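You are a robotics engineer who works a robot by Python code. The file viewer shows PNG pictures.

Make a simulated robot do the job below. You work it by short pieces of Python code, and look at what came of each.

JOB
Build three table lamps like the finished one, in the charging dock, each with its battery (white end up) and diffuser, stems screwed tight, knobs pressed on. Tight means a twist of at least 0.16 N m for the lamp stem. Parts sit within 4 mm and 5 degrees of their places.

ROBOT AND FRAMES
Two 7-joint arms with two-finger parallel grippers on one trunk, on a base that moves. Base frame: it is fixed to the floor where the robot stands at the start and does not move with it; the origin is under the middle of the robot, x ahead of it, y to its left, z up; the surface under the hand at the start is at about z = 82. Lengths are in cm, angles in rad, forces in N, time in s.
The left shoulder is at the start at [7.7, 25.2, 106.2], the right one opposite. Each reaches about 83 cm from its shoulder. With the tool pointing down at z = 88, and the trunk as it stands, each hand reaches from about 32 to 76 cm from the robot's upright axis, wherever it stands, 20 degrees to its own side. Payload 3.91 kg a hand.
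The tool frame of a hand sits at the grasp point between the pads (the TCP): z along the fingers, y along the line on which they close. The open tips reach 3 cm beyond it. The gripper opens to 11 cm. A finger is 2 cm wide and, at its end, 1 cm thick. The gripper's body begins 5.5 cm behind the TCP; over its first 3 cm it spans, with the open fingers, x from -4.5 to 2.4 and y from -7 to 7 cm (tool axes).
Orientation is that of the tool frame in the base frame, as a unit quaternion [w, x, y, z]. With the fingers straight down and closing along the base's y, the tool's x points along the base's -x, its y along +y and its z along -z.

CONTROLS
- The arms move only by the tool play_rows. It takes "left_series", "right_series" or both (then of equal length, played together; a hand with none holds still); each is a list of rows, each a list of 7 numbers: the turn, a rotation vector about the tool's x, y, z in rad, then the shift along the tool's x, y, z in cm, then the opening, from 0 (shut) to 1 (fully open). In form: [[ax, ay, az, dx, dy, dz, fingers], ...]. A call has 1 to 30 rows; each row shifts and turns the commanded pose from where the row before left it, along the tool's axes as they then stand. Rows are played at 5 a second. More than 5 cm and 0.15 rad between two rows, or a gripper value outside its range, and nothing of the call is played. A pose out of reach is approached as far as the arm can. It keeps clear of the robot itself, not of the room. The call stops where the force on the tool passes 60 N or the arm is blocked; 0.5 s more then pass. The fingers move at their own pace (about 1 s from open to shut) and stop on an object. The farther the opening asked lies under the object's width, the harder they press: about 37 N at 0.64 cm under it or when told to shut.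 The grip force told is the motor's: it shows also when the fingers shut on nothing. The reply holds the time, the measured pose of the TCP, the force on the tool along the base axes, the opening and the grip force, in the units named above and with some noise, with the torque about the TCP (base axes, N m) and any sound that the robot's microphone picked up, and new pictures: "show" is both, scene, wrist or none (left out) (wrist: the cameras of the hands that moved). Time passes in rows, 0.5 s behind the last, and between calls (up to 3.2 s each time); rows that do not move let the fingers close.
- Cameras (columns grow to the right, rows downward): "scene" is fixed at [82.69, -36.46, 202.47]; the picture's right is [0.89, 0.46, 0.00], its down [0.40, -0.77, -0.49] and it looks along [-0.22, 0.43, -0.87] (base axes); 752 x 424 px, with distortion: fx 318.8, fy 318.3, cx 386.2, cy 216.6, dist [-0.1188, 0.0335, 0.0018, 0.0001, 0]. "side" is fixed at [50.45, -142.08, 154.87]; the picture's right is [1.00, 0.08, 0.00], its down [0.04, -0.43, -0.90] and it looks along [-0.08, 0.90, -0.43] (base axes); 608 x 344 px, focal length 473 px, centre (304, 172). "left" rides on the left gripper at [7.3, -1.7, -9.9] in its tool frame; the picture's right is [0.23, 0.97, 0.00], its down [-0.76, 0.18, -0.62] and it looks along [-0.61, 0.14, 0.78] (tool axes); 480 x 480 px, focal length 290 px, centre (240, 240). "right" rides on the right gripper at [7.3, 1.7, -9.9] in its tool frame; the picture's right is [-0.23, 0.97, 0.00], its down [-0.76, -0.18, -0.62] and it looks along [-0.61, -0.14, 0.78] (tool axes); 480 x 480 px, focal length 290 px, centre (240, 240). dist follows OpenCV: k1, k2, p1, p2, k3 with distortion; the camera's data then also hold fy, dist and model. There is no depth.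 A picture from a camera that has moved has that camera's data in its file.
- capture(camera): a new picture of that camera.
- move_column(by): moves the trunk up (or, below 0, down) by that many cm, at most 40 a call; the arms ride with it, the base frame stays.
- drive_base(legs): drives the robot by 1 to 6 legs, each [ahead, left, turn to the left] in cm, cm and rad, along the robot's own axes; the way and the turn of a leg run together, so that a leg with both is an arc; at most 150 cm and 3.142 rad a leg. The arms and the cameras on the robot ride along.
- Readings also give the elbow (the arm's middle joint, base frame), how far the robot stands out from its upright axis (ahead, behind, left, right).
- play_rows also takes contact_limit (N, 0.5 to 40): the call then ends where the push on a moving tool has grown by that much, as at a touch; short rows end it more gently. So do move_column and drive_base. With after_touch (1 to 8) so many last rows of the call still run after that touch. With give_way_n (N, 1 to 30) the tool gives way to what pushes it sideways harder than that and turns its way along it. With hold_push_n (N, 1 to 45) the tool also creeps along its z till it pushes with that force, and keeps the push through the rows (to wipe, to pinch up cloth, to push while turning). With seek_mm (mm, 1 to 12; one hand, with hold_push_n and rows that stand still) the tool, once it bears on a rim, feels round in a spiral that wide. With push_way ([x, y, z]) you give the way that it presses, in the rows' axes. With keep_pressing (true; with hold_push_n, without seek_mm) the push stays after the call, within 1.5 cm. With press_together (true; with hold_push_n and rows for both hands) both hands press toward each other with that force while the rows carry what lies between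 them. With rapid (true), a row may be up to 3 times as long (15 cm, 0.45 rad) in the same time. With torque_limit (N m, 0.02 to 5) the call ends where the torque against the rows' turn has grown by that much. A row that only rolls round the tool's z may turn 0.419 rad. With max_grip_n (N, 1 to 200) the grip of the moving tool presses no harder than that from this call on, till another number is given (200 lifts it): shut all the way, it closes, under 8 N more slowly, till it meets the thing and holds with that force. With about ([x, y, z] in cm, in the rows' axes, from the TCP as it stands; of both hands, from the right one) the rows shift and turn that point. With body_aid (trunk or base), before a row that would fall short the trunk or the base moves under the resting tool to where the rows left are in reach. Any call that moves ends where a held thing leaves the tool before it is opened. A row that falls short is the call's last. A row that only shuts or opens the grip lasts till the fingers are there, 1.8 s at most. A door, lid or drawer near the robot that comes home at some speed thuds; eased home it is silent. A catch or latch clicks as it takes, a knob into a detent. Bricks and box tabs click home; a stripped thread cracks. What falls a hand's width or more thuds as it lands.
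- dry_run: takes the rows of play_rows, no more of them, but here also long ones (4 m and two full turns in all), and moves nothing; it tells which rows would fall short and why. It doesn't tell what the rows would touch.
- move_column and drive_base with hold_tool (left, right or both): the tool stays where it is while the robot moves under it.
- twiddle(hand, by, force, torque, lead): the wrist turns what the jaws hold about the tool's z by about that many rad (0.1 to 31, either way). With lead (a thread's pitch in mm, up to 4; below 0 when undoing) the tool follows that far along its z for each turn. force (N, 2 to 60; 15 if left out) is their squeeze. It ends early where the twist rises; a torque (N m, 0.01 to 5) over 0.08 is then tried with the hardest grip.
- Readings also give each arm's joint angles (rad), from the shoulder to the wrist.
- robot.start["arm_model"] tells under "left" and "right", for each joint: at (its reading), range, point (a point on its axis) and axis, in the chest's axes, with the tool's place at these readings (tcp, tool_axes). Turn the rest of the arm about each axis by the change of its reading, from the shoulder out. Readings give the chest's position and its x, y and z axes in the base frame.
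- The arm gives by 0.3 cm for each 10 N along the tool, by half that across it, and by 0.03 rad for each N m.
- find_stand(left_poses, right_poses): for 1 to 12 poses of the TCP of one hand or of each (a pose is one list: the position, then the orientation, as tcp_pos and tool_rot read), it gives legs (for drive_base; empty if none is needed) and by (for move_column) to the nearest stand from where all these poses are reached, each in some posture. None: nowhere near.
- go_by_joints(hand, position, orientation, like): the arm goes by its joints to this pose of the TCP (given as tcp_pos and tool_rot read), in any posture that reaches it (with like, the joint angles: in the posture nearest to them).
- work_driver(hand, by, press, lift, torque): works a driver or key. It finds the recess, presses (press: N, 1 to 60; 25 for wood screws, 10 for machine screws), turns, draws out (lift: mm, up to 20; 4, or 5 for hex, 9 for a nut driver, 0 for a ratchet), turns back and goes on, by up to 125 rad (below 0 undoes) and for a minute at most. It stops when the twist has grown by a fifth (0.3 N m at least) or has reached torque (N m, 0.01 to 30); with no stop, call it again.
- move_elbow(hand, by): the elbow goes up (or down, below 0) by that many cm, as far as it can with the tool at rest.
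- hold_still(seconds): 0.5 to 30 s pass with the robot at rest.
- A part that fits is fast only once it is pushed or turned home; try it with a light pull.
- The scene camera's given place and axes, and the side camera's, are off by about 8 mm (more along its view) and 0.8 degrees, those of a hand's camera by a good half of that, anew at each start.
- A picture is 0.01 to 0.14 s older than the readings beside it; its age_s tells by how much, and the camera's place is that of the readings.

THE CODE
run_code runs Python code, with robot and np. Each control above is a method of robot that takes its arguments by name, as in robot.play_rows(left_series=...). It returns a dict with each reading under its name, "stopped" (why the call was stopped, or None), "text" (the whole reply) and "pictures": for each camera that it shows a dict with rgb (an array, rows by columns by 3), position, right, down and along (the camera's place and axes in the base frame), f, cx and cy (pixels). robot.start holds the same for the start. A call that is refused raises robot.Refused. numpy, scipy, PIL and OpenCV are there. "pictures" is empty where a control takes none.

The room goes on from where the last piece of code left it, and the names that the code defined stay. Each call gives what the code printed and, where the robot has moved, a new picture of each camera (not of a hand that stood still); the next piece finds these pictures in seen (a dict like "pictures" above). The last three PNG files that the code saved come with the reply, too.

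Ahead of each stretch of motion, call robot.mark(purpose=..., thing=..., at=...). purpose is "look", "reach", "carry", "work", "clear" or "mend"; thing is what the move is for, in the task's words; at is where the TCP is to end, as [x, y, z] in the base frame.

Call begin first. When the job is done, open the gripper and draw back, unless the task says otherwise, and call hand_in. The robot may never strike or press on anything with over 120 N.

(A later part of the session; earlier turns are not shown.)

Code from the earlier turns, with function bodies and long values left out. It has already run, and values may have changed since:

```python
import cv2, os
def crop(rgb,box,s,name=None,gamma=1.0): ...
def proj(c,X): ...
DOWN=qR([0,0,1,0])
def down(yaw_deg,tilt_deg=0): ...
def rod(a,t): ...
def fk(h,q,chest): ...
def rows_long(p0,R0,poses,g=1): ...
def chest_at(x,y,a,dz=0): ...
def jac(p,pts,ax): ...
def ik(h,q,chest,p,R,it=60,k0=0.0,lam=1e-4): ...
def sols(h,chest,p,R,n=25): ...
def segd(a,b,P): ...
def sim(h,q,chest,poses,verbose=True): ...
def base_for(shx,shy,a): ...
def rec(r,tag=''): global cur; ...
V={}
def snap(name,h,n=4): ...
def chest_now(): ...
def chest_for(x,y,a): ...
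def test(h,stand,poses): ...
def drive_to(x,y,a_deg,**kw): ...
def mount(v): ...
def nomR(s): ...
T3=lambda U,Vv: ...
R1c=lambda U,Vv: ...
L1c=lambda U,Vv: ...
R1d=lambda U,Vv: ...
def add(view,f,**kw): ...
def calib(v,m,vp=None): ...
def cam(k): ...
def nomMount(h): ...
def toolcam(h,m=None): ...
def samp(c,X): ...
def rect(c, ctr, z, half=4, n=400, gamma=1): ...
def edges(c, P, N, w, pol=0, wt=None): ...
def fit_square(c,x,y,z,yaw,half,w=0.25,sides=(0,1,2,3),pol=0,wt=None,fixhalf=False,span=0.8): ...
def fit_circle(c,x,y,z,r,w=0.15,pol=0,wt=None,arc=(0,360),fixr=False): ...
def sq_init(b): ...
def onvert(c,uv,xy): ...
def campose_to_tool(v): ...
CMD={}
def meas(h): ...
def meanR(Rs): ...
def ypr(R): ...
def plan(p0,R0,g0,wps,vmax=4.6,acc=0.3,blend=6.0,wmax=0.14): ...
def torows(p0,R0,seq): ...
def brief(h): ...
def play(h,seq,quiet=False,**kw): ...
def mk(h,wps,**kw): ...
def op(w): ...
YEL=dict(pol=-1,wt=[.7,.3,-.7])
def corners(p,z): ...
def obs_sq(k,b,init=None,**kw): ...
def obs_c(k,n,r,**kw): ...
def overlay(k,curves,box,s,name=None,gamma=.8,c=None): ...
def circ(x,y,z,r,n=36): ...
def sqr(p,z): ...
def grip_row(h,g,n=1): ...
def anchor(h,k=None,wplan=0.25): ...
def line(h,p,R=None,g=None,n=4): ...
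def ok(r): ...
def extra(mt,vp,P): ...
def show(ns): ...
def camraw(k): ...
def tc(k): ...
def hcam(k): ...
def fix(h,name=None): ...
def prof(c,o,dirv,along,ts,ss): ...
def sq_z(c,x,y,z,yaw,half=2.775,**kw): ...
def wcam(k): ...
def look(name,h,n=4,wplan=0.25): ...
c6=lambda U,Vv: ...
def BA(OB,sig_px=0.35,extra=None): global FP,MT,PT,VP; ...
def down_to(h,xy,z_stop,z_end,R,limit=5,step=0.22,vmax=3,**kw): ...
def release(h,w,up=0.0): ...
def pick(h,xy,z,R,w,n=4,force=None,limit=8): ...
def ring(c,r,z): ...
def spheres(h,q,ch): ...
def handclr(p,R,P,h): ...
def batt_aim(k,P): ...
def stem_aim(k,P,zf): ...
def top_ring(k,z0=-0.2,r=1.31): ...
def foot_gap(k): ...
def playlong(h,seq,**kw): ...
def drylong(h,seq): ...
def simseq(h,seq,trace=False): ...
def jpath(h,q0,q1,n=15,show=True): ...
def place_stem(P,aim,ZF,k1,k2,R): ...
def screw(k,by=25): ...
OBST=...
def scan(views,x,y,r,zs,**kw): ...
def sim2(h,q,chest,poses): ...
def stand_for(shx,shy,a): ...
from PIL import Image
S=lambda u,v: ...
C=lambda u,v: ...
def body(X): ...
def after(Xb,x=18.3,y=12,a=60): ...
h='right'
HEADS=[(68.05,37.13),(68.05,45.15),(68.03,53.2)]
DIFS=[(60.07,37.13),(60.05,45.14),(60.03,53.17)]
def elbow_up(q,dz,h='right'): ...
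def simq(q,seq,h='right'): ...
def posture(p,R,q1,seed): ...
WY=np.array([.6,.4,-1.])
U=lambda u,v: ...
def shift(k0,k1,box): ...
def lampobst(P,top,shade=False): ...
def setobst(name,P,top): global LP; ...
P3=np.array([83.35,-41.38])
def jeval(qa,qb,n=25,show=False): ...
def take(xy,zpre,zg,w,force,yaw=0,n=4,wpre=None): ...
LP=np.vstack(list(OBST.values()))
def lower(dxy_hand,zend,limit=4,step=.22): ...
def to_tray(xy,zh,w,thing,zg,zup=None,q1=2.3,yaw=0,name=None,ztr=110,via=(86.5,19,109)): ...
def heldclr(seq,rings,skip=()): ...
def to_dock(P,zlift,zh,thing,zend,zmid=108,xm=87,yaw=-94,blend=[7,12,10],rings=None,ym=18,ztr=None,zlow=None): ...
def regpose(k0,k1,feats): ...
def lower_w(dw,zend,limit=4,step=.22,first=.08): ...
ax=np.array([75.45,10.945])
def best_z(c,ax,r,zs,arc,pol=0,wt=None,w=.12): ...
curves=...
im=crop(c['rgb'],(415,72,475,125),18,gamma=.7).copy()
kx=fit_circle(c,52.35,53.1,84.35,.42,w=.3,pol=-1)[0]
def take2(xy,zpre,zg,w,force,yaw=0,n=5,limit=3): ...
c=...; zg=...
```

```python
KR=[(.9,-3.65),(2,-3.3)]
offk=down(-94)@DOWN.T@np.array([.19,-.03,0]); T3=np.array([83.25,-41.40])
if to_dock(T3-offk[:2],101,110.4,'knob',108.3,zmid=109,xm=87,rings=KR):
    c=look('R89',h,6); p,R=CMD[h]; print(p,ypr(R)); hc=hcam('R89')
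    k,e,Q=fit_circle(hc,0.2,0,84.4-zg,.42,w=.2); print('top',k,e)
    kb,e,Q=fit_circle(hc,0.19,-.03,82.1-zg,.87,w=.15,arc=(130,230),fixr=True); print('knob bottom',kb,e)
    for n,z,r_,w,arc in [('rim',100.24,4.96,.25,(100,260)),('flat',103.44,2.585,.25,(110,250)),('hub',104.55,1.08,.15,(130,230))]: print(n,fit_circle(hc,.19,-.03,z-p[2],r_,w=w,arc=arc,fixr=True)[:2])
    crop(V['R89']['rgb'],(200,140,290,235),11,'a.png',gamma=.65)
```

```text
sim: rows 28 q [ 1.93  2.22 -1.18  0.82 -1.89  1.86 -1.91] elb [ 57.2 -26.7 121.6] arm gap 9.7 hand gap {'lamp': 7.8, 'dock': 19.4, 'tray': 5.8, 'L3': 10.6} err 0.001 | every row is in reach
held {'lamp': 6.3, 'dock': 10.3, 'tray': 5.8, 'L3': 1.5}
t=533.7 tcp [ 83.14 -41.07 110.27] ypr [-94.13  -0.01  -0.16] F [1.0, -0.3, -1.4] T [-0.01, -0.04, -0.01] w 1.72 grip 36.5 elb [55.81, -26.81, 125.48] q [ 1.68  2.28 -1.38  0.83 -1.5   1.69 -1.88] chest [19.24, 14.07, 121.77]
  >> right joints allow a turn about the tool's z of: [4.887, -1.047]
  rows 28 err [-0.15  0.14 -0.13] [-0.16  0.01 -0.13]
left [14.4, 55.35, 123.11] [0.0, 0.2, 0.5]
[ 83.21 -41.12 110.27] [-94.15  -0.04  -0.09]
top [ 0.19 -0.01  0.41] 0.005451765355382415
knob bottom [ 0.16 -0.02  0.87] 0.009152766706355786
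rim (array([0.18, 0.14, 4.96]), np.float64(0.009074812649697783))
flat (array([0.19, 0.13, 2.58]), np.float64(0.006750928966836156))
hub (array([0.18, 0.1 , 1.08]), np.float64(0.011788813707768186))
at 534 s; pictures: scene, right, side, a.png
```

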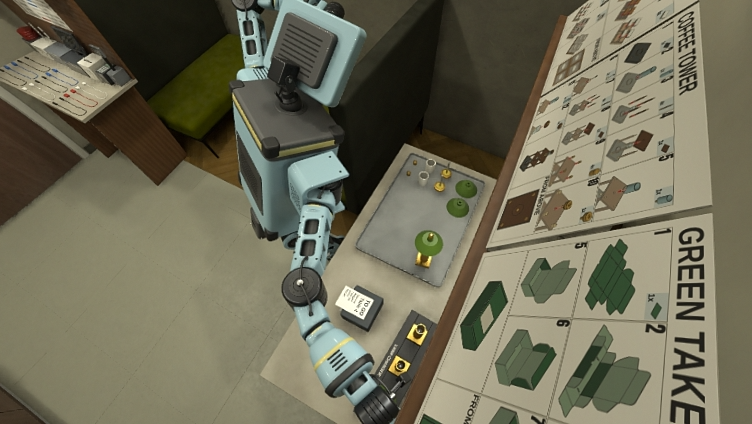

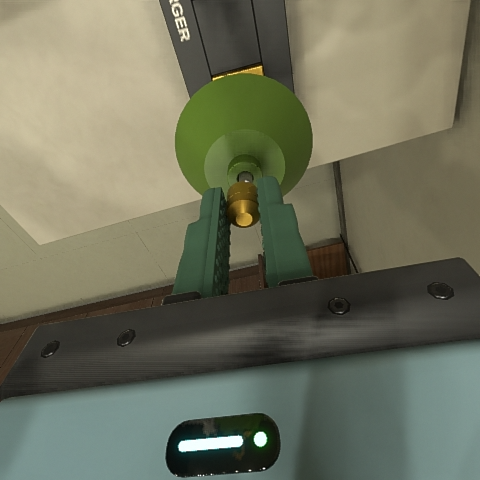

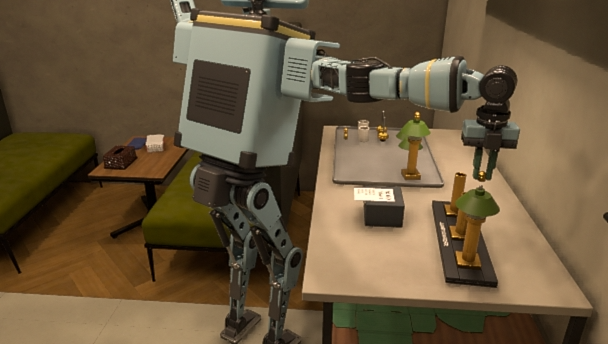

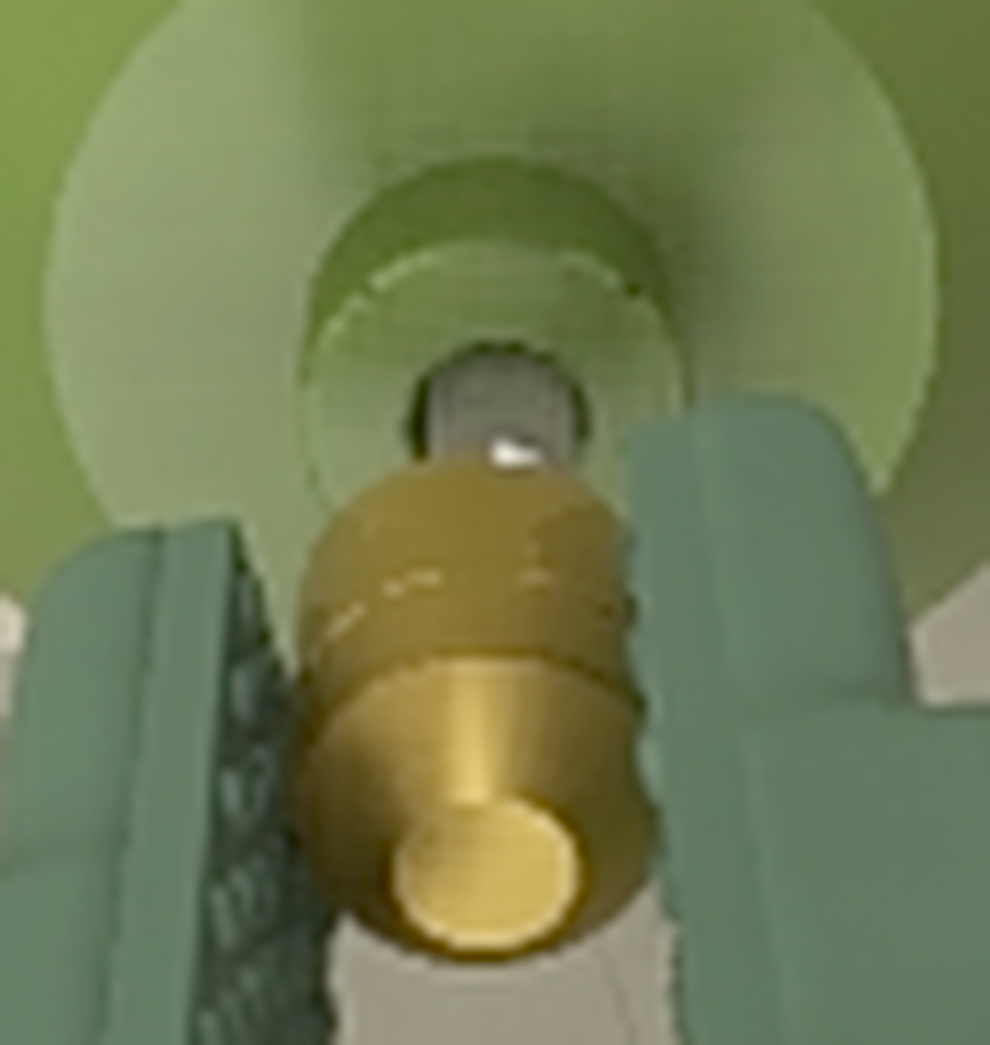

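```python
def nudge(dxy,z,n=3):
    p,R=CMD[h]; t=p+R@DOWN.T@np.array([*dxy,0]); t[2]=z
    return play(h,line(h,t,R,None,n),contact_limit=4)
def knobrel(name,zflat=103.44,x0=.19,y0=0):
    c=look(name,h,5); p,R=CMD[h]; hc=hcam(name)
    k=fit_circle(hc,x0,y0,84.4-zg,.42,w=.2)[0]
    kb=fit_circle(hc,k[0],k[1],82.1-zg,.87,w=.12,arc=(135,225),fixr=True)[0]
    rim=fit_circle(hc,x0,y0,zflat-3.2-p[2],4.96,w=.3,arc=(100,260),fixr=True)[0]
    fl=fit_circle(hc,rim[0],rim[1],zflat-p[2],2.585,w=.2,arc=(115,245),fixr=True)[0]
    hb=fit_circle(hc,fl[0],fl[1],zflat-p[2],1.08,w=.12,arc=(135,225),fixr=True)[0]
    print('tcp',p,'knob top',k,'bottom',kb[:2],'rim',rim[:2],'flat',fl[:2],'hub foot',hb[:2]); return k,kb,rim,fl
r=nudge((.03,.16),109.35)
k,kb,rim,fl=knobrel('R90')
crop(V['R90']['rgb'],(200,140,290,235),11,'a.png',gamma=.65);
```

```text
t=534.7 tcp [ 83.38 -41.21 109.41] ypr [-94.13  -0.01  -0.16] F [0.2, -0.5, 0.2] T [0.01, 0.01, 0.03] w 1.72 grip 36.7 elb [56.25, -26.89, 124.93] q [ 1.7   2.27 -1.4   0.82 -1.5   1.67 -1.89] chest [19.24, 14.07, 121.77]
  >> right joints allow a turn about the tool's z of: [4.887, -1.047]
  rows 3 err [ 0.01 -0.05  0.06] [-0.07 -0.03  0.02]
tcp [ 83.41 -41.22 109.37] knob top [ 0.19 -0.01  0.41] bottom [ 0.15 -0.01] rim [ 0.14 -0.16] flat [ 0.15 -0.17] hub foot [ 0.15 -0.17]
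at 535 s; pictures: scene, right, side, a.png
```

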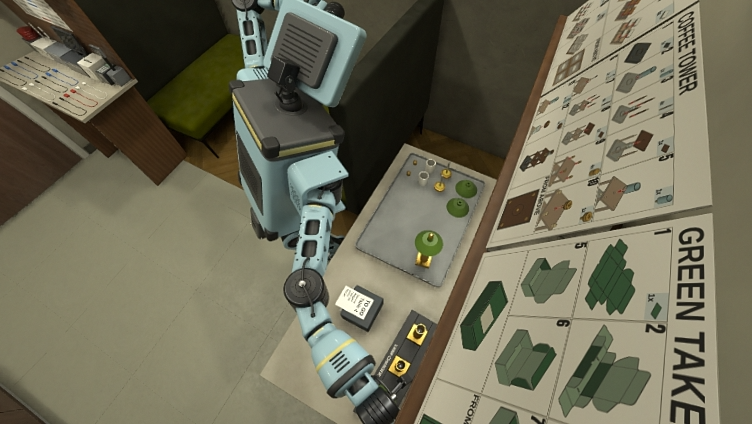

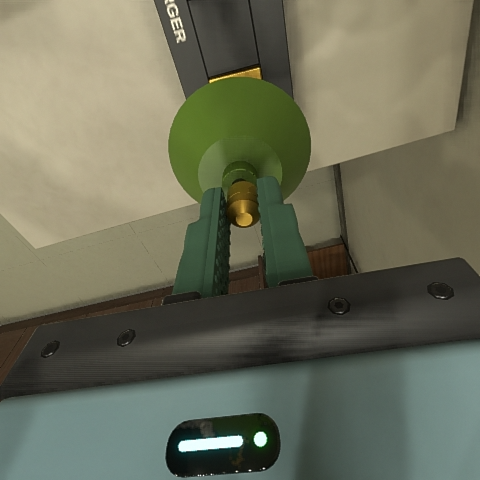

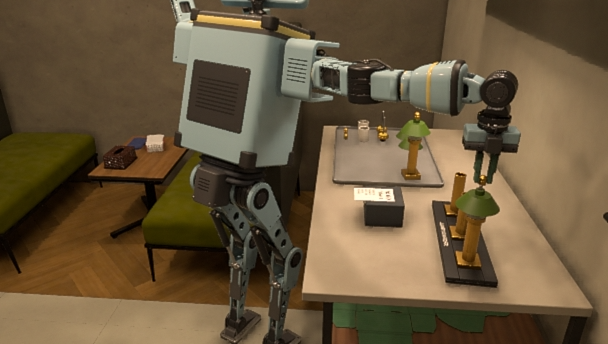

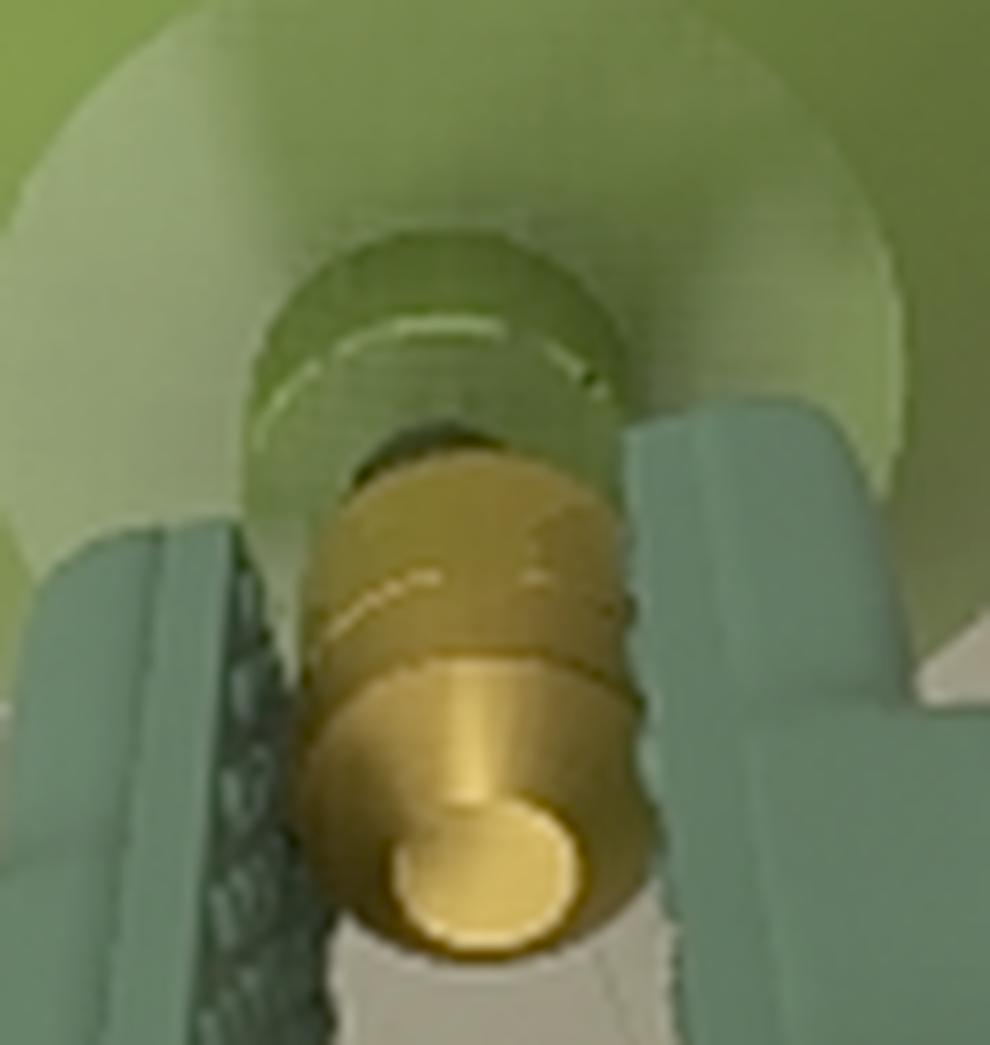

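```python
r=nudge((.0,-.13),109.12,2)
k,kb,rim,fl=knobrel('R91')
```

```text
t=535.5 tcp [ 83.39 -41.08 109.28] ypr [-94.13  -0.01  -0.16] F [-0.2, -0.2, 0.2] T [0.01, 0.02, -0.02] w 1.72 grip 37.6 elb [55.93, -26.56, 124.95] q [ 1.7   2.27 -1.41  0.83 -1.5   1.67 -1.88] chest [19.23, 14.07, 121.77]
  >> right joints allow a turn about the tool's z of: [4.887, -1.047]
  rows 2 err [0.11 0.13 0.16] [-0.08 -0.07  0.03]
tcp [ 83.36 -41.09 109.17] knob top [ 0.19 -0.01  0.41] bottom [ 0.15 -0.01] rim [ 0.2  -0.06] flat [ 0.22 -0.07] hub foot [ 0.22 -0.07]
at 535 s; pictures: scene, side
```

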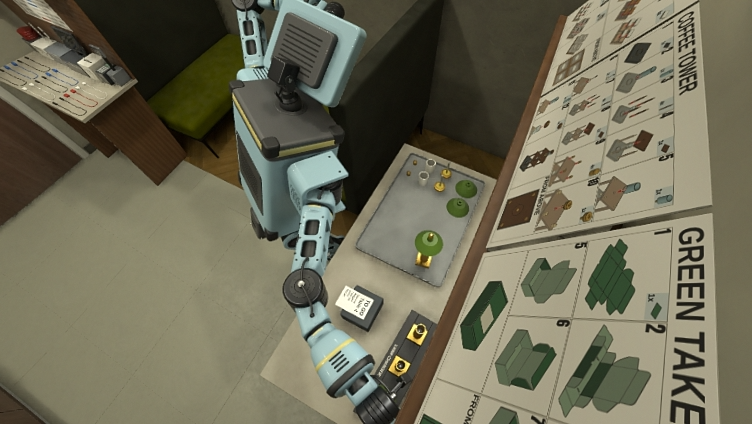

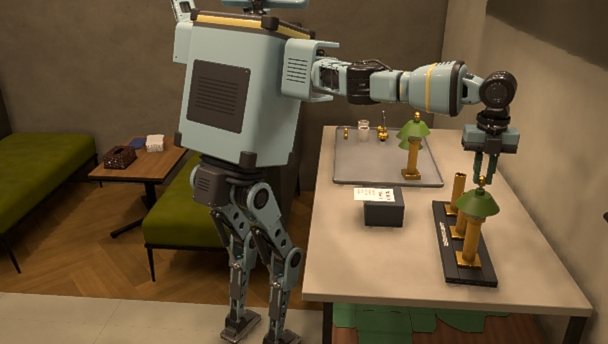

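```python
r=lower((.03,-.02),107.9,limit=4,step=.15)
k,kb,rim,fl=knobrel('R92')
crop(V['R92']['rgb'],(200,140,290,235),11,'a.png',gamma=.65);
```

```text
t=537.8 tcp [ 83.34 -41.15 108.16] ypr [-94.13  -0.01  -0.16] F [-0.4, -0.3, 0.6] T [0.0, -0.02, 0.0] w 1.72 grip 36.2 elb [56.34, -26.98, 124.49] q [ 1.72  2.27 -1.44  0.84 -1.5   1.65 -1.88] chest [19.24, 14.08, 121.77]
  >> right joints allow a turn about the tool's z of: [4.887, -1.047] | heard: snap | stopped in row 8 (right hand): the force on the tool changed by as much as was asked; the commanded pose now lies on the row's line, as far along as the tool got
  rows 8 err [ 0.   -0.03  0.19] [-0.06 -0.04  0.03]
tcp [ 83.34 -41.17 108.14] knob top [ 0.19 -0.01  0.41] bottom [ 0.15 -0.02] rim [ 0.11 -0.05] flat [ 0.13 -0.04] hub foot [ 0.12 -0.04]
at 538 s; pictures: scene, right, side, a.png
```

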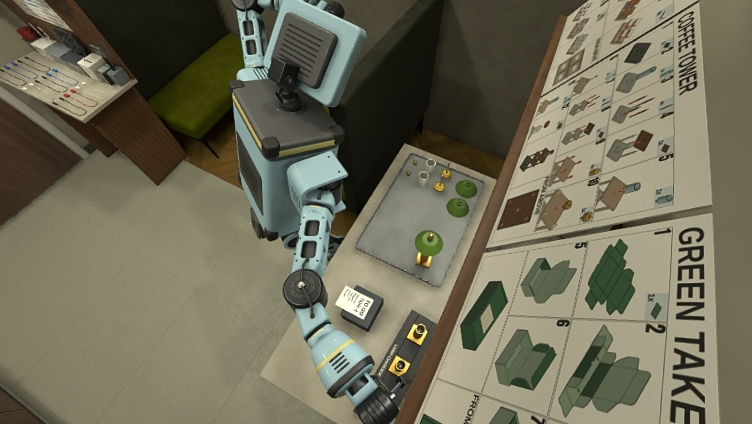

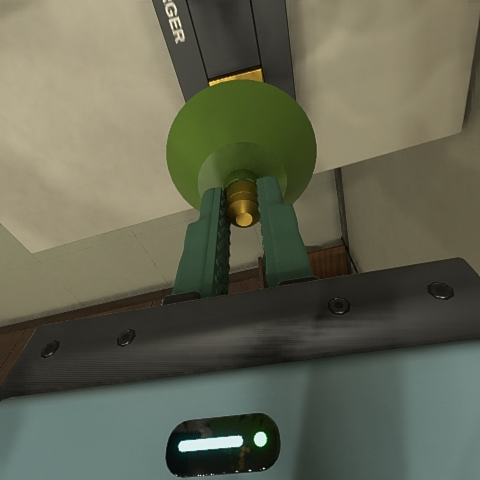

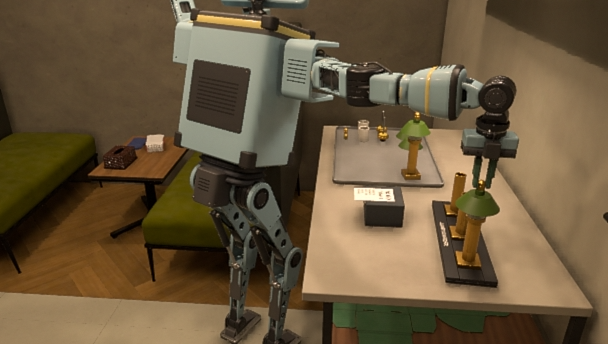

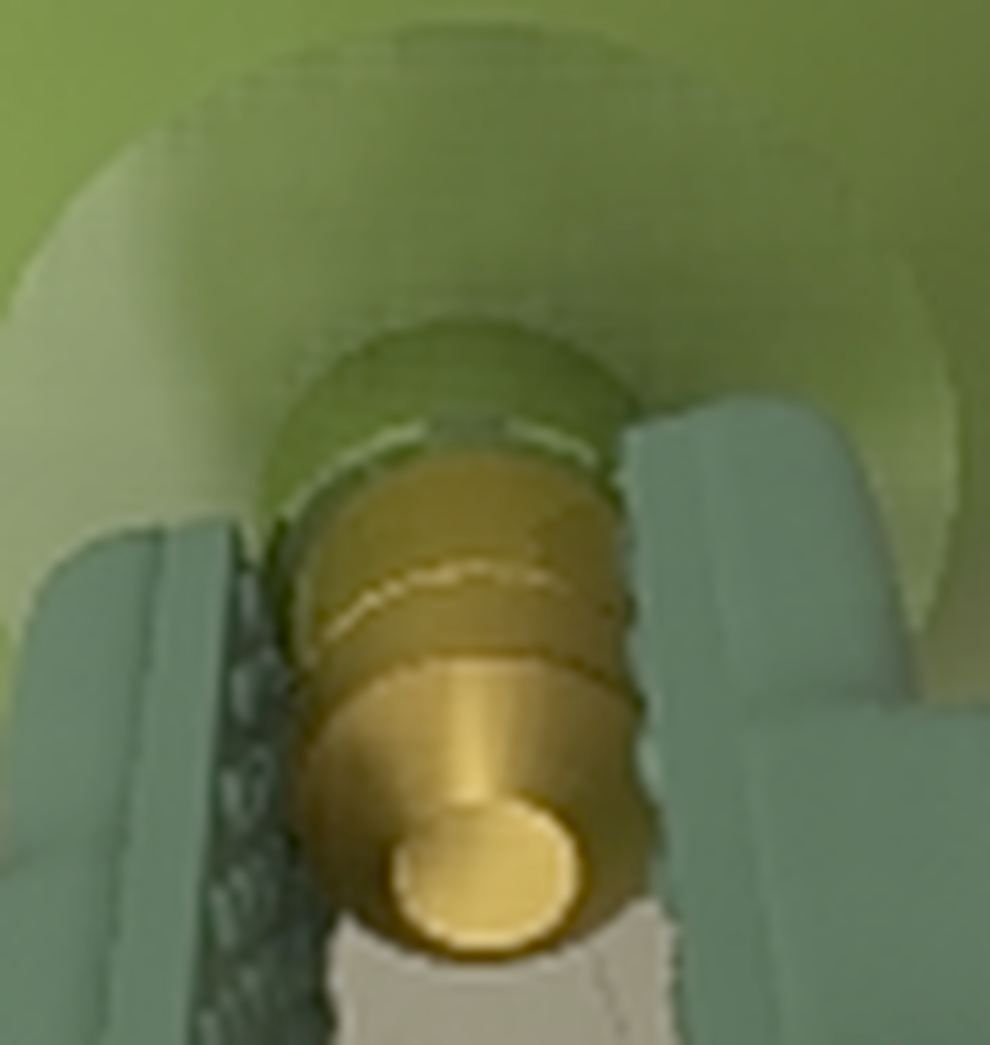

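```python
def pulltest(k0,k1):
    p,R=CMD[h]
    s=line(h,p+[0,0,.42],n=2); s+=[s[-1]]*2
    r=play(h,s,contact_limit=5); print(r.get('right_mean force'))
    look(k1,h,4); print('dz',CMD[h][0][2]-p[2])
    for n,b in {'text':(158,5,190,50),'shade L':(160,125,180,175),'shade R':(305,125,325,165),'shade near':(200,78,215,100),'hub':(228,164,258,176),'knob':(232,205,256,228),'table corner':(450,115,475,145)}.items():
        try: print(n,shift(k0,k1,b))
        except Exception: print(n,'-')
    return r
p,R=CMD[h]; zseat=p[2]
robot.mark(purpose='work',thing='knob',at=[float(p[0]),float(p[1]),float(p[2]+.4)])
r=pulltest('R92','R93')
k,kb,rim,fl=knobrel('R93',zflat=103.44+CMD[h][0][2]-zseat)
Image.fromarray(np.hstack([crop(V[k_]['rgb'],(150,60,330,240),3.5,gamma=.7) for k_ in('R92','R93')])).save('a.png')
```

```text
t=538.7 tcp [ 83.26 -41.32 108.57] ypr [-94.13   0.     0.  ] F [0.0, 0.3, -1.9] T [0.0, 0.0, -0.02] w 1.72 grip 36.7 elb [56.17, -27.19, 124.47] q [ 1.71  2.27 -1.43  0.83 -1.5   1.66 -1.88] chest [19.25, 14.06, 121.77]
  >> right joints allow a turn about the tool's z of: [4.887, -1.047]
  rows 4 err [-0.08 -0.15  0.01] [ 0.14 -0.01  0.02]
[-0.35, -0.28, -1.72]
dz 0.3686080796090039
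text (array([0.59, 0.35]), 0.9931)
shade L (array([-0.05,  0.11]), 0.9997)
shade R (array([-0.1 , -0.08]), 0.9997)
shade near (array([ 0.16, -0.38]), 0.9901)
hub (array([ 0.04, -0.05]), 0.9979)
knob (array([0.03, 0.01]), 0.9998)
table corner (array([-2.13, -1.11]), 0.9932)
tcp [ 83.33 -41.26 108.49] knob top [ 0.19 -0.01  0.41] bottom [ 0.14 -0.02] rim [ 0.11 -0.05] flat [ 0.12 -0.04] hub foot [ 0.12 -0.03]
at 539 s; pictures: scene, right, side, a.png
```

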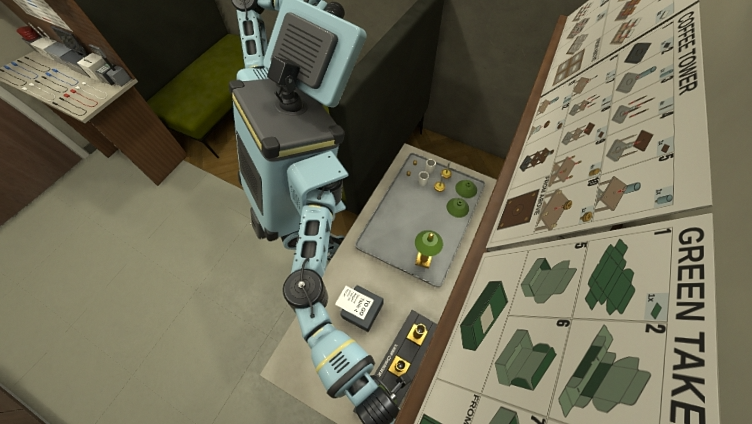

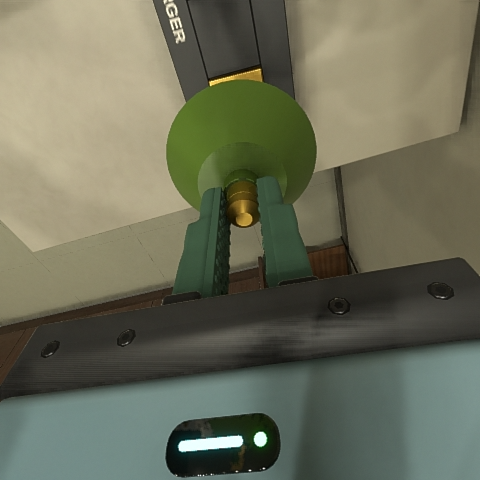

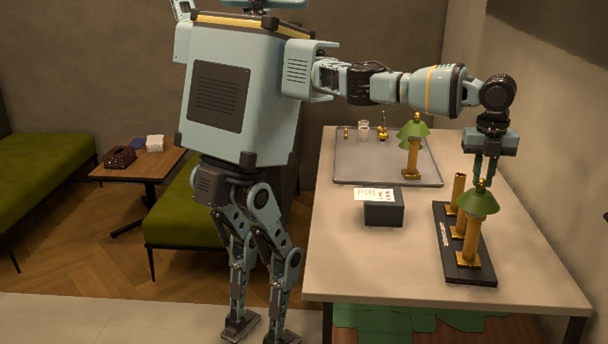

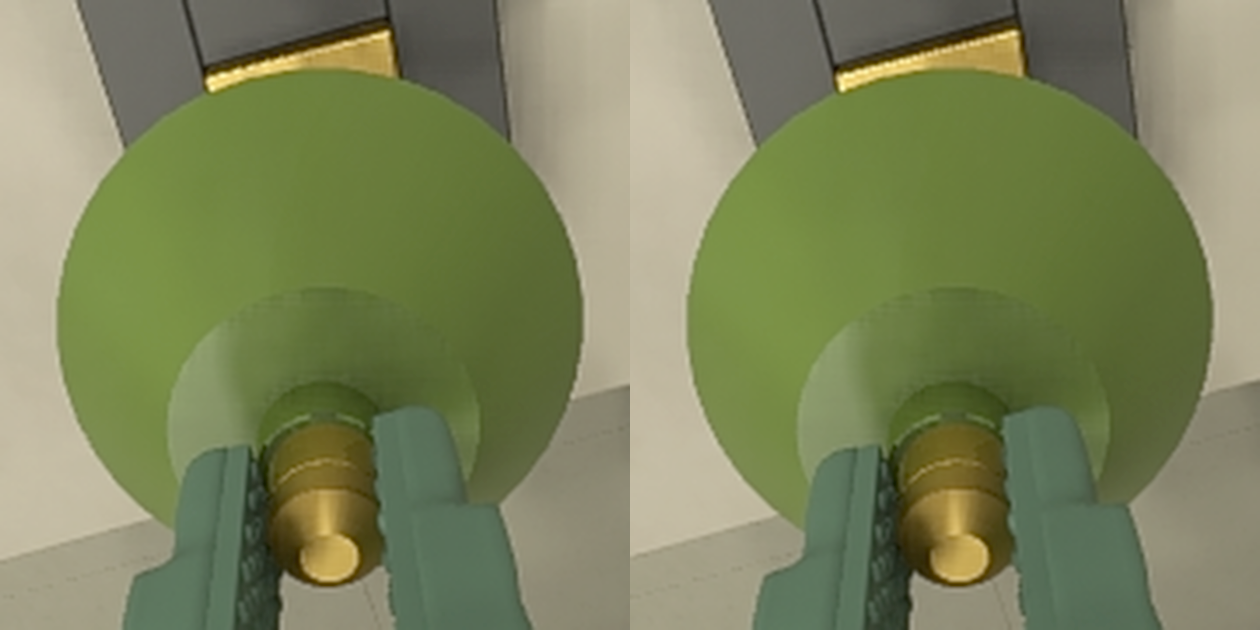

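```python
print('base',shift('R92','R93',(245,64,268,79)),shift('R92','R93',(203,74,222,84)))
p,R=CMD[h]
robot.mark(purpose='work',thing='knob',at=[float(p[0]),float(p[1]),float(zseat)])
r=lower((0,0),zseat-.5,limit=5,step=.2)
robot.mark(purpose='clear',thing='knob',at=[float(p[0]),float(p[1]),112.0])
r=play(h,release(h,3.0),quiet=True); look('R94',h,3); brief(h)
setobst('L3',P3,3)
if ok(r) and to_tray(HEADS[1],99.5,2.4,'lamp head',89.0,zup=112.5,ztr=111,q1=2.3):
    c=look('R95',h,4); print(CMD[h][0],ypr(CMD[h][1]))
    def meas_head(c,xy):
        a=fit_circle(c,*xy,84.5,2.4,w=.25,pol=-1,wt=WY)[0]; t=fit_circle(c,*a[:2],92.5,.25,w=.15,pol=-1)[0]; print('disc',a,'tip',t); return (a[:2]+t[:2])/2
    xy=meas_head(c,HEADS[1])
    snap('S95','side',4); crop(V['S95']['rgb'],(430,160,520,290),8,'a.png',gamma=.75)
```

```text
base (array([-0.52, -0.25]), 0.9958) (array([ 0.27, -0.47]), 0.9917)
t=540.2 tcp [ 83.36 -41.12 108.15] ypr [-94.13   0.08  -0.08] F [-0.5, 0.0, 0.7] T [-0.03, -0.05, -0.01] w 1.72 grip 37.0 elb [55.76, -27.23, 124.62] q [ 1.72  2.28 -1.44  0.84 -1.5   1.65 -1.88] chest [19.23, 14.08, 121.77]
  >> right joints allow a turn about the tool's z of: [4.887, -1.047] | stopped in row 4 (right hand): the force on the tool changed by as much as was asked; the commanded pose now lies on the row's line, as far along as the tool got
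  rows 4 err [0.03 0.14 0.46] [-0.04 -0.09  0.03]
t=540.8 tcp [ 83.35 -41.12 108.15] ypr [-94.13   0.07  -0.25] F [-0.1, -0.1, 0.6] T [-0.03, 0.04, -0.01] w 2.99 grip 0.1 elb [55.76, -27.23, 124.62] q [ 1.72  2.28 -1.44  0.84 -1.5   1.65 -1.88] chest [19.23, 14.08, 121.77]
  >> right joints allow a turn about the tool's z of: [4.887, -1.047]
  sim: rows 17 q [ 1.59  1.47 -1.05  1.66 -1.58  1.81 -1.13] elb [ 73.5  -8.1 120.9] arm gap 10.3 hand gap {'lamp': 9.3, 'dock': 18.6, 'tray': 33.0, 'L3': 8.0} err 0.001 | every row is in reach
t=544.7 tcp [ 86.48  18.99 109.27] ypr [-44.92   0.04   0.11] F [0.7, 0.7, 0.5] T [0.01, -0.02, -0.01] w 2.41 grip 0.0 elb [73.33, -8.0, 120.71] q [ 1.55  1.46 -0.98  1.65 -1.58  1.82 -1.14] chest [19.27, 14.07, 121.6]
  >> right joints allow a turn about the tool's z of: [4.014, -1.745]
  rows 17 err [-0.02 -0.01  0.27] [ 0.11 -0.04  0.08]
dev 1.7 low 98.9 arm 7.8 hand 9.9 fingers 3.0 xmax 92
t=547.6 tcp [68.09 45.05 99.49] ypr [-0.11  0.11 -0.  ] F [0.8, 0.3, 0.2] T [0.04, -0.01, 0.02] w 2.41 grip 0.1 elb [71.48, 16.57, 129.51] q [ 2.27  0.66 -2.24  1.57 -1.24  1.17 -1.36] chest [19.05, 14.06, 121.63]
left [14.38, 55.31, 123.15] [-0.1, 0.1, -0.2]
[68.09 45.1  99.45] [-0.15  0.1  -0.07]
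disc [67.96 45.    2.39] tip [67.95 45.03  0.24]
at 548 s; pictures: scene, right, side, a.png
```

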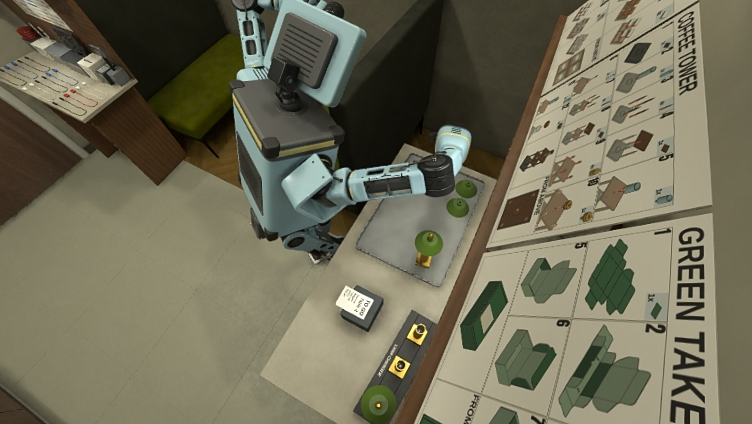

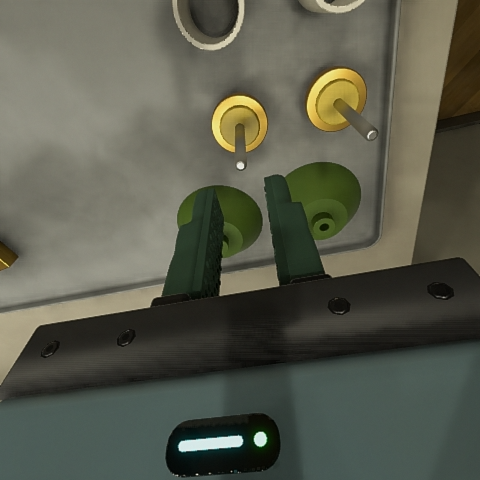

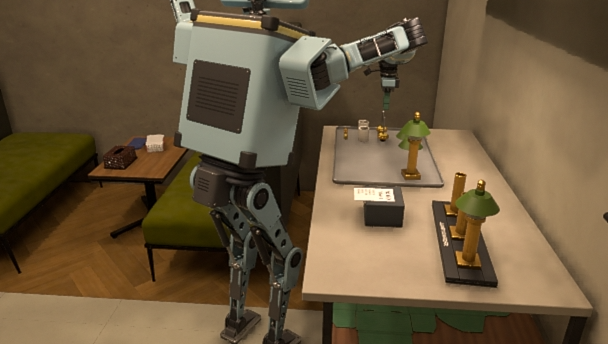

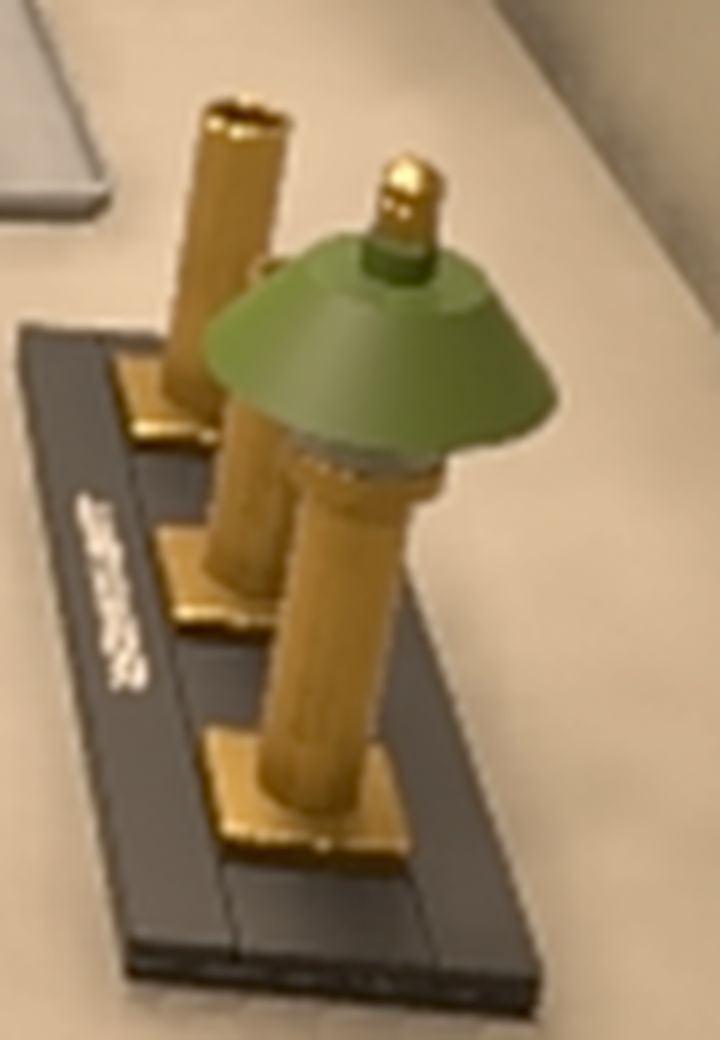

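```python
def tray_obst(hs,ds):
    global LP
    O=[ring(HEADS[i],.35,92.55) for i in hs]+[ring(DIFS[i],2.1,87.7) for i in ds]
    if O: OBST['tray']=np.vstack(O)
    else: OBST.pop('tray',None)
    LP=np.vstack(list(OBST.values()))
tray_obst([2],[1,2]); P2=np.array([84.22,-28.97]); P1=np.array([85.08,-16.5])
def head_in_hand(k):
    a,e,Q=fit_circle(hcam(k),0.05,0,84.5-zg,2.37,w=.3,arc=(70,290),**YEL); print('disc in hand',a,e); return a
def stem_rel(k,P):
    c=wcam(k)
    b=fit_circle(c,*P[:2],96.35,1.32,w=.3,pol=1,arc=(25,150),fixr=True); b2=fit_circle(c,*b[0][:2],96.35,1.6,w=.15,pol=-1,arc=(20,160),fixr=True); b3=fit_circle(c,*b[0][:2],84.8,1.6,w=.25,pol=1,arc=(30,150),fixr=True)
    print('stem in',b[:2],'out',b2[:2],'foot',b3[:2]); return b[0][:2],b2[0][:2],b3[0][:2]
HR=[(1.2,-6.6),(2.4,-4.5)]
if take2(xy,92.0,89.0,1.9,35,n=3,limit=6):
    look('R96',h,3); zg=CMD[h][0][2]; a=head_in_hand('R96')
    off=down(-94)@DOWN.T@np.array([a[0],a[1],0])
    if cur['right_gripper_width']>.5 and to_dock(P2-off[:2],102,106.8,'lamp head',101.7,zmid=107,ztr=107.5,rings=HR):
        c=look('R97',h,4); p,R=CMD[h]; print(p,ypr(R)); a=head_in_hand('R97'); b,b2,b3=stem_rel('R97',P2)
        overlay('R97',[circ(*b,96.35,1.32),circ(*b2,96.35,1.6),circ(*b3,84.8,1.6)],np.array([200,80,280,160]),12,'a.png',c=c)
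```

```text
sim: rows 7 q [ 2.07  0.61 -2.29  1.49 -1.33  0.99 -1.34] elb [ 71.   19.  124.4] arm gap 7.3 hand gap {'lamp': 22.5, 'dock': 54.8, 'tray': 2.1, 'L3': 75.5} err 0.001 | every row is in reach
[67.85 45.03 92.05] [71.84, 18.03, 124.43]
t=550.9 tcp [67.88 45.05 89.1 ] ypr [ 0.11 -0.34 -0.23] F [0.9, 0.5, 0.3] T [0.0, 0.02, -0.04] w 1.96 grip 0.0 elb [71.82, 18.36, 122.71] q [ 2.01  0.65 -2.18  1.49 -1.4   1.05 -1.33] chest [19.27, 14.05, 121.57]
  >> right joints allow a turn about the tool's z of: [4.363, -1.571]
  rows 3 err [-0.08  0.04  0.1 ] [-0.23  0.34  0.11]
t=551.5 tcp [67.88 45.05 89.13] ypr [ 0.11 -0.34 -0.23] F [0.3, -0.5, 1.3] T [-0.03, -0.07, 0.01] w 0.7 grip 37.2 elb [71.82, 18.36, 122.71] q [ 2.01  0.65 -2.18  1.49 -1.4   1.05 -1.33] chest [19.26, 14.04, 121.58]
  >> right joints allow a turn about the tool's z of: [4.363, -1.571]
  rows 1 err [-0.08  0.04  0.13] [-0.23  0.34  0.11]
disc in hand [ 0.11 -0.06  2.39] 0.006919085524440094
  sim: rows 23 q [ 2.2   2.31 -1.37  1.38 -1.88  1.95 -1.46] elb [ 55.3 -27.1 115.3] arm gap 8.4 hand gap {'lamp': 6.9, 'dock': 15.9, 'tray': 3.4, 'L3': 9.3} err 0.001 | every row is in reach
held {'lamp': 4.7, 'dock': 3.8, 'tray': 3.3, 'L3': 5.6}
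t=556.5 tcp [ 84.28 -28.84 106.6 ] ypr [-94.3    0.16  -0.17] F [-0.5, 0.3, -0.3] T [0.04, 0.0, 0.03] w 0.7 grip 37.8 elb [53.8, -28.17, 121.83] q [ 1.87  2.35 -1.44  1.38 -1.59  1.7  -1.42] chest [19.1, 14.08, 121.68]
  >> right joints allow a turn about the tool's z of: [4.363, -1.571]
  rows 23 err [-0.    0.02 -0.2 ] [-0.17 -0.16 -0.3 ]
left [14.39, 55.34, 123.13] [0.1, -0.3, -0.5]
[ 84.29 -28.88 106.63] [-94.23   0.09  -0.1 ]
disc in hand [ 0.13 -0.02  2.43] 0.010598529784028088
stem in (array([ 84.26, -28.98,   1.32]), np.float64(0.012566833244139097)) out (array([ 84.32, -28.98,   1.6 ]), np.float64(0.01548847535358211)) foot (array([ 84.26, -28.98,   1.6 ]), np.float64(0.008031695492788149))
at 556 s; pictures: scene, right, side, a.png
```

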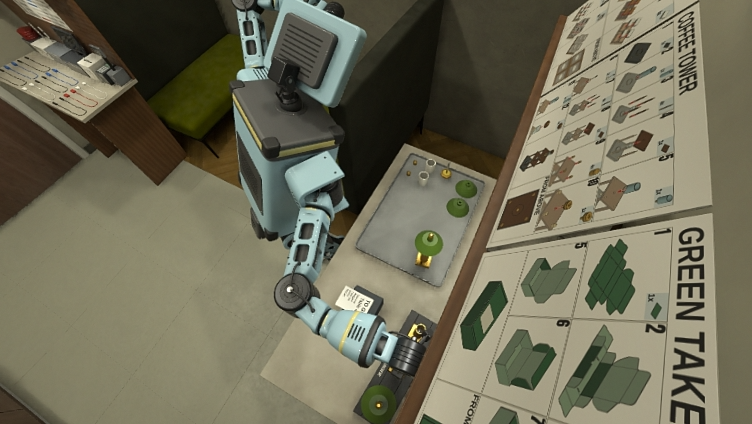

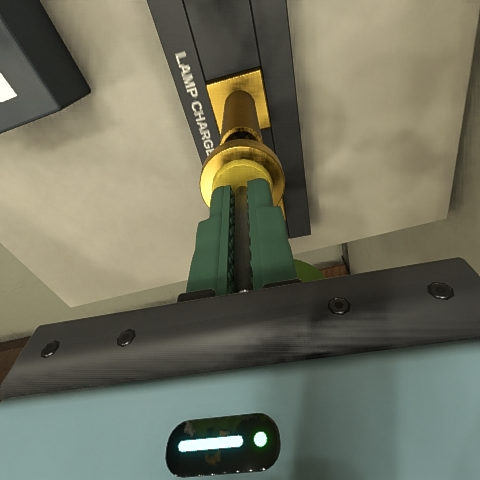

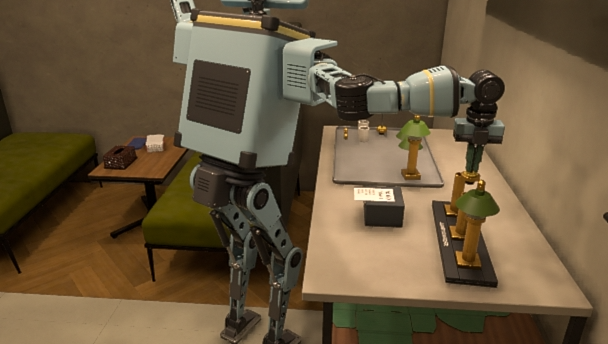

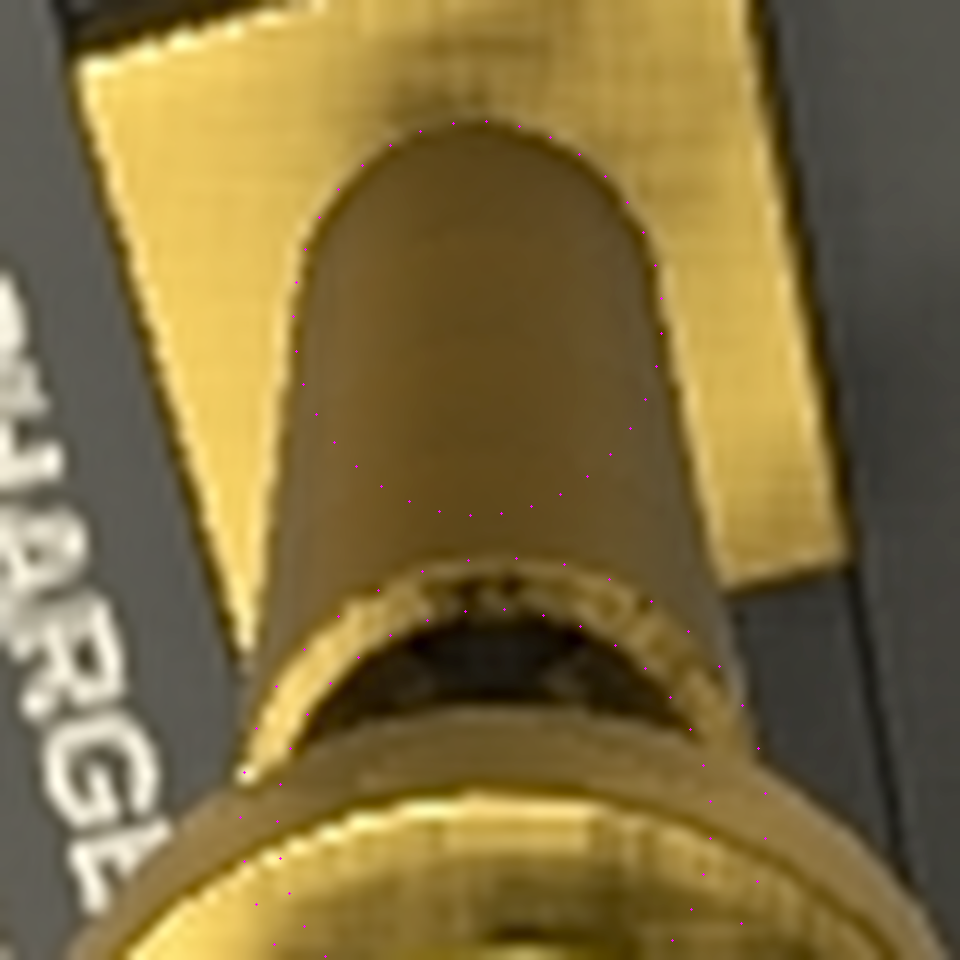

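```python
print(zg); off=R@DOWN.T@np.array([.1,-.04,0]); tgt=np.array([84.27,-28.98])-off[:2]
r=down_to(h,tgt,103.9,101.2,down(-94),limit=6)
c=look('R98',h,3); p,R=CMD[h]; print(p,'rise',p[2]-zg); a=head_in_hand('R98')
print('foot in hand',fit_circle(hcam('R98'),0.1,-.04,84.8-p[2],1.6,w=.25,pol=1,arc=(120,240),fixr=True)[:2])
```

```text
89.04552655835973
  at [ 84.3  -28.83 103.85] [-93.83  -0.18   0.18] aim [ 84.32 -28.88]
t=560.5 tcp [ 84.41 -28.87 101.79] ypr [-93.97   0.     0.  ] F [-0.1, 0.0, 0.4] T [0.03, -0.03, 0.01] w 0.7 grip 37.3 elb [53.49, -28.47, 119.75] q [ 1.94  2.35 -1.57  1.39 -1.62  1.6  -1.42] chest [19.19, 14.16, 121.69]
  >> right joints allow a turn about the tool's z of: [4.363, -1.571] | stopped in row 12 (right hand): the force on the tool changed by as much as was asked; the commanded pose now lies on the row's line, as far along as the tool got
  rows 12 err [0.09 0.01 0.41] [0.   0.   0.03]
[ 84.41 -28.89 101.78] rise 12.735159881417289
disc in hand [ 0.13 -0.03  2.43] 0.011523793735997767
foot in hand (array([ 0.08, -0.09,  1.6 ]), np.float64(0.009811559229274458))
at 561 s; pictures: scene, right, side
```

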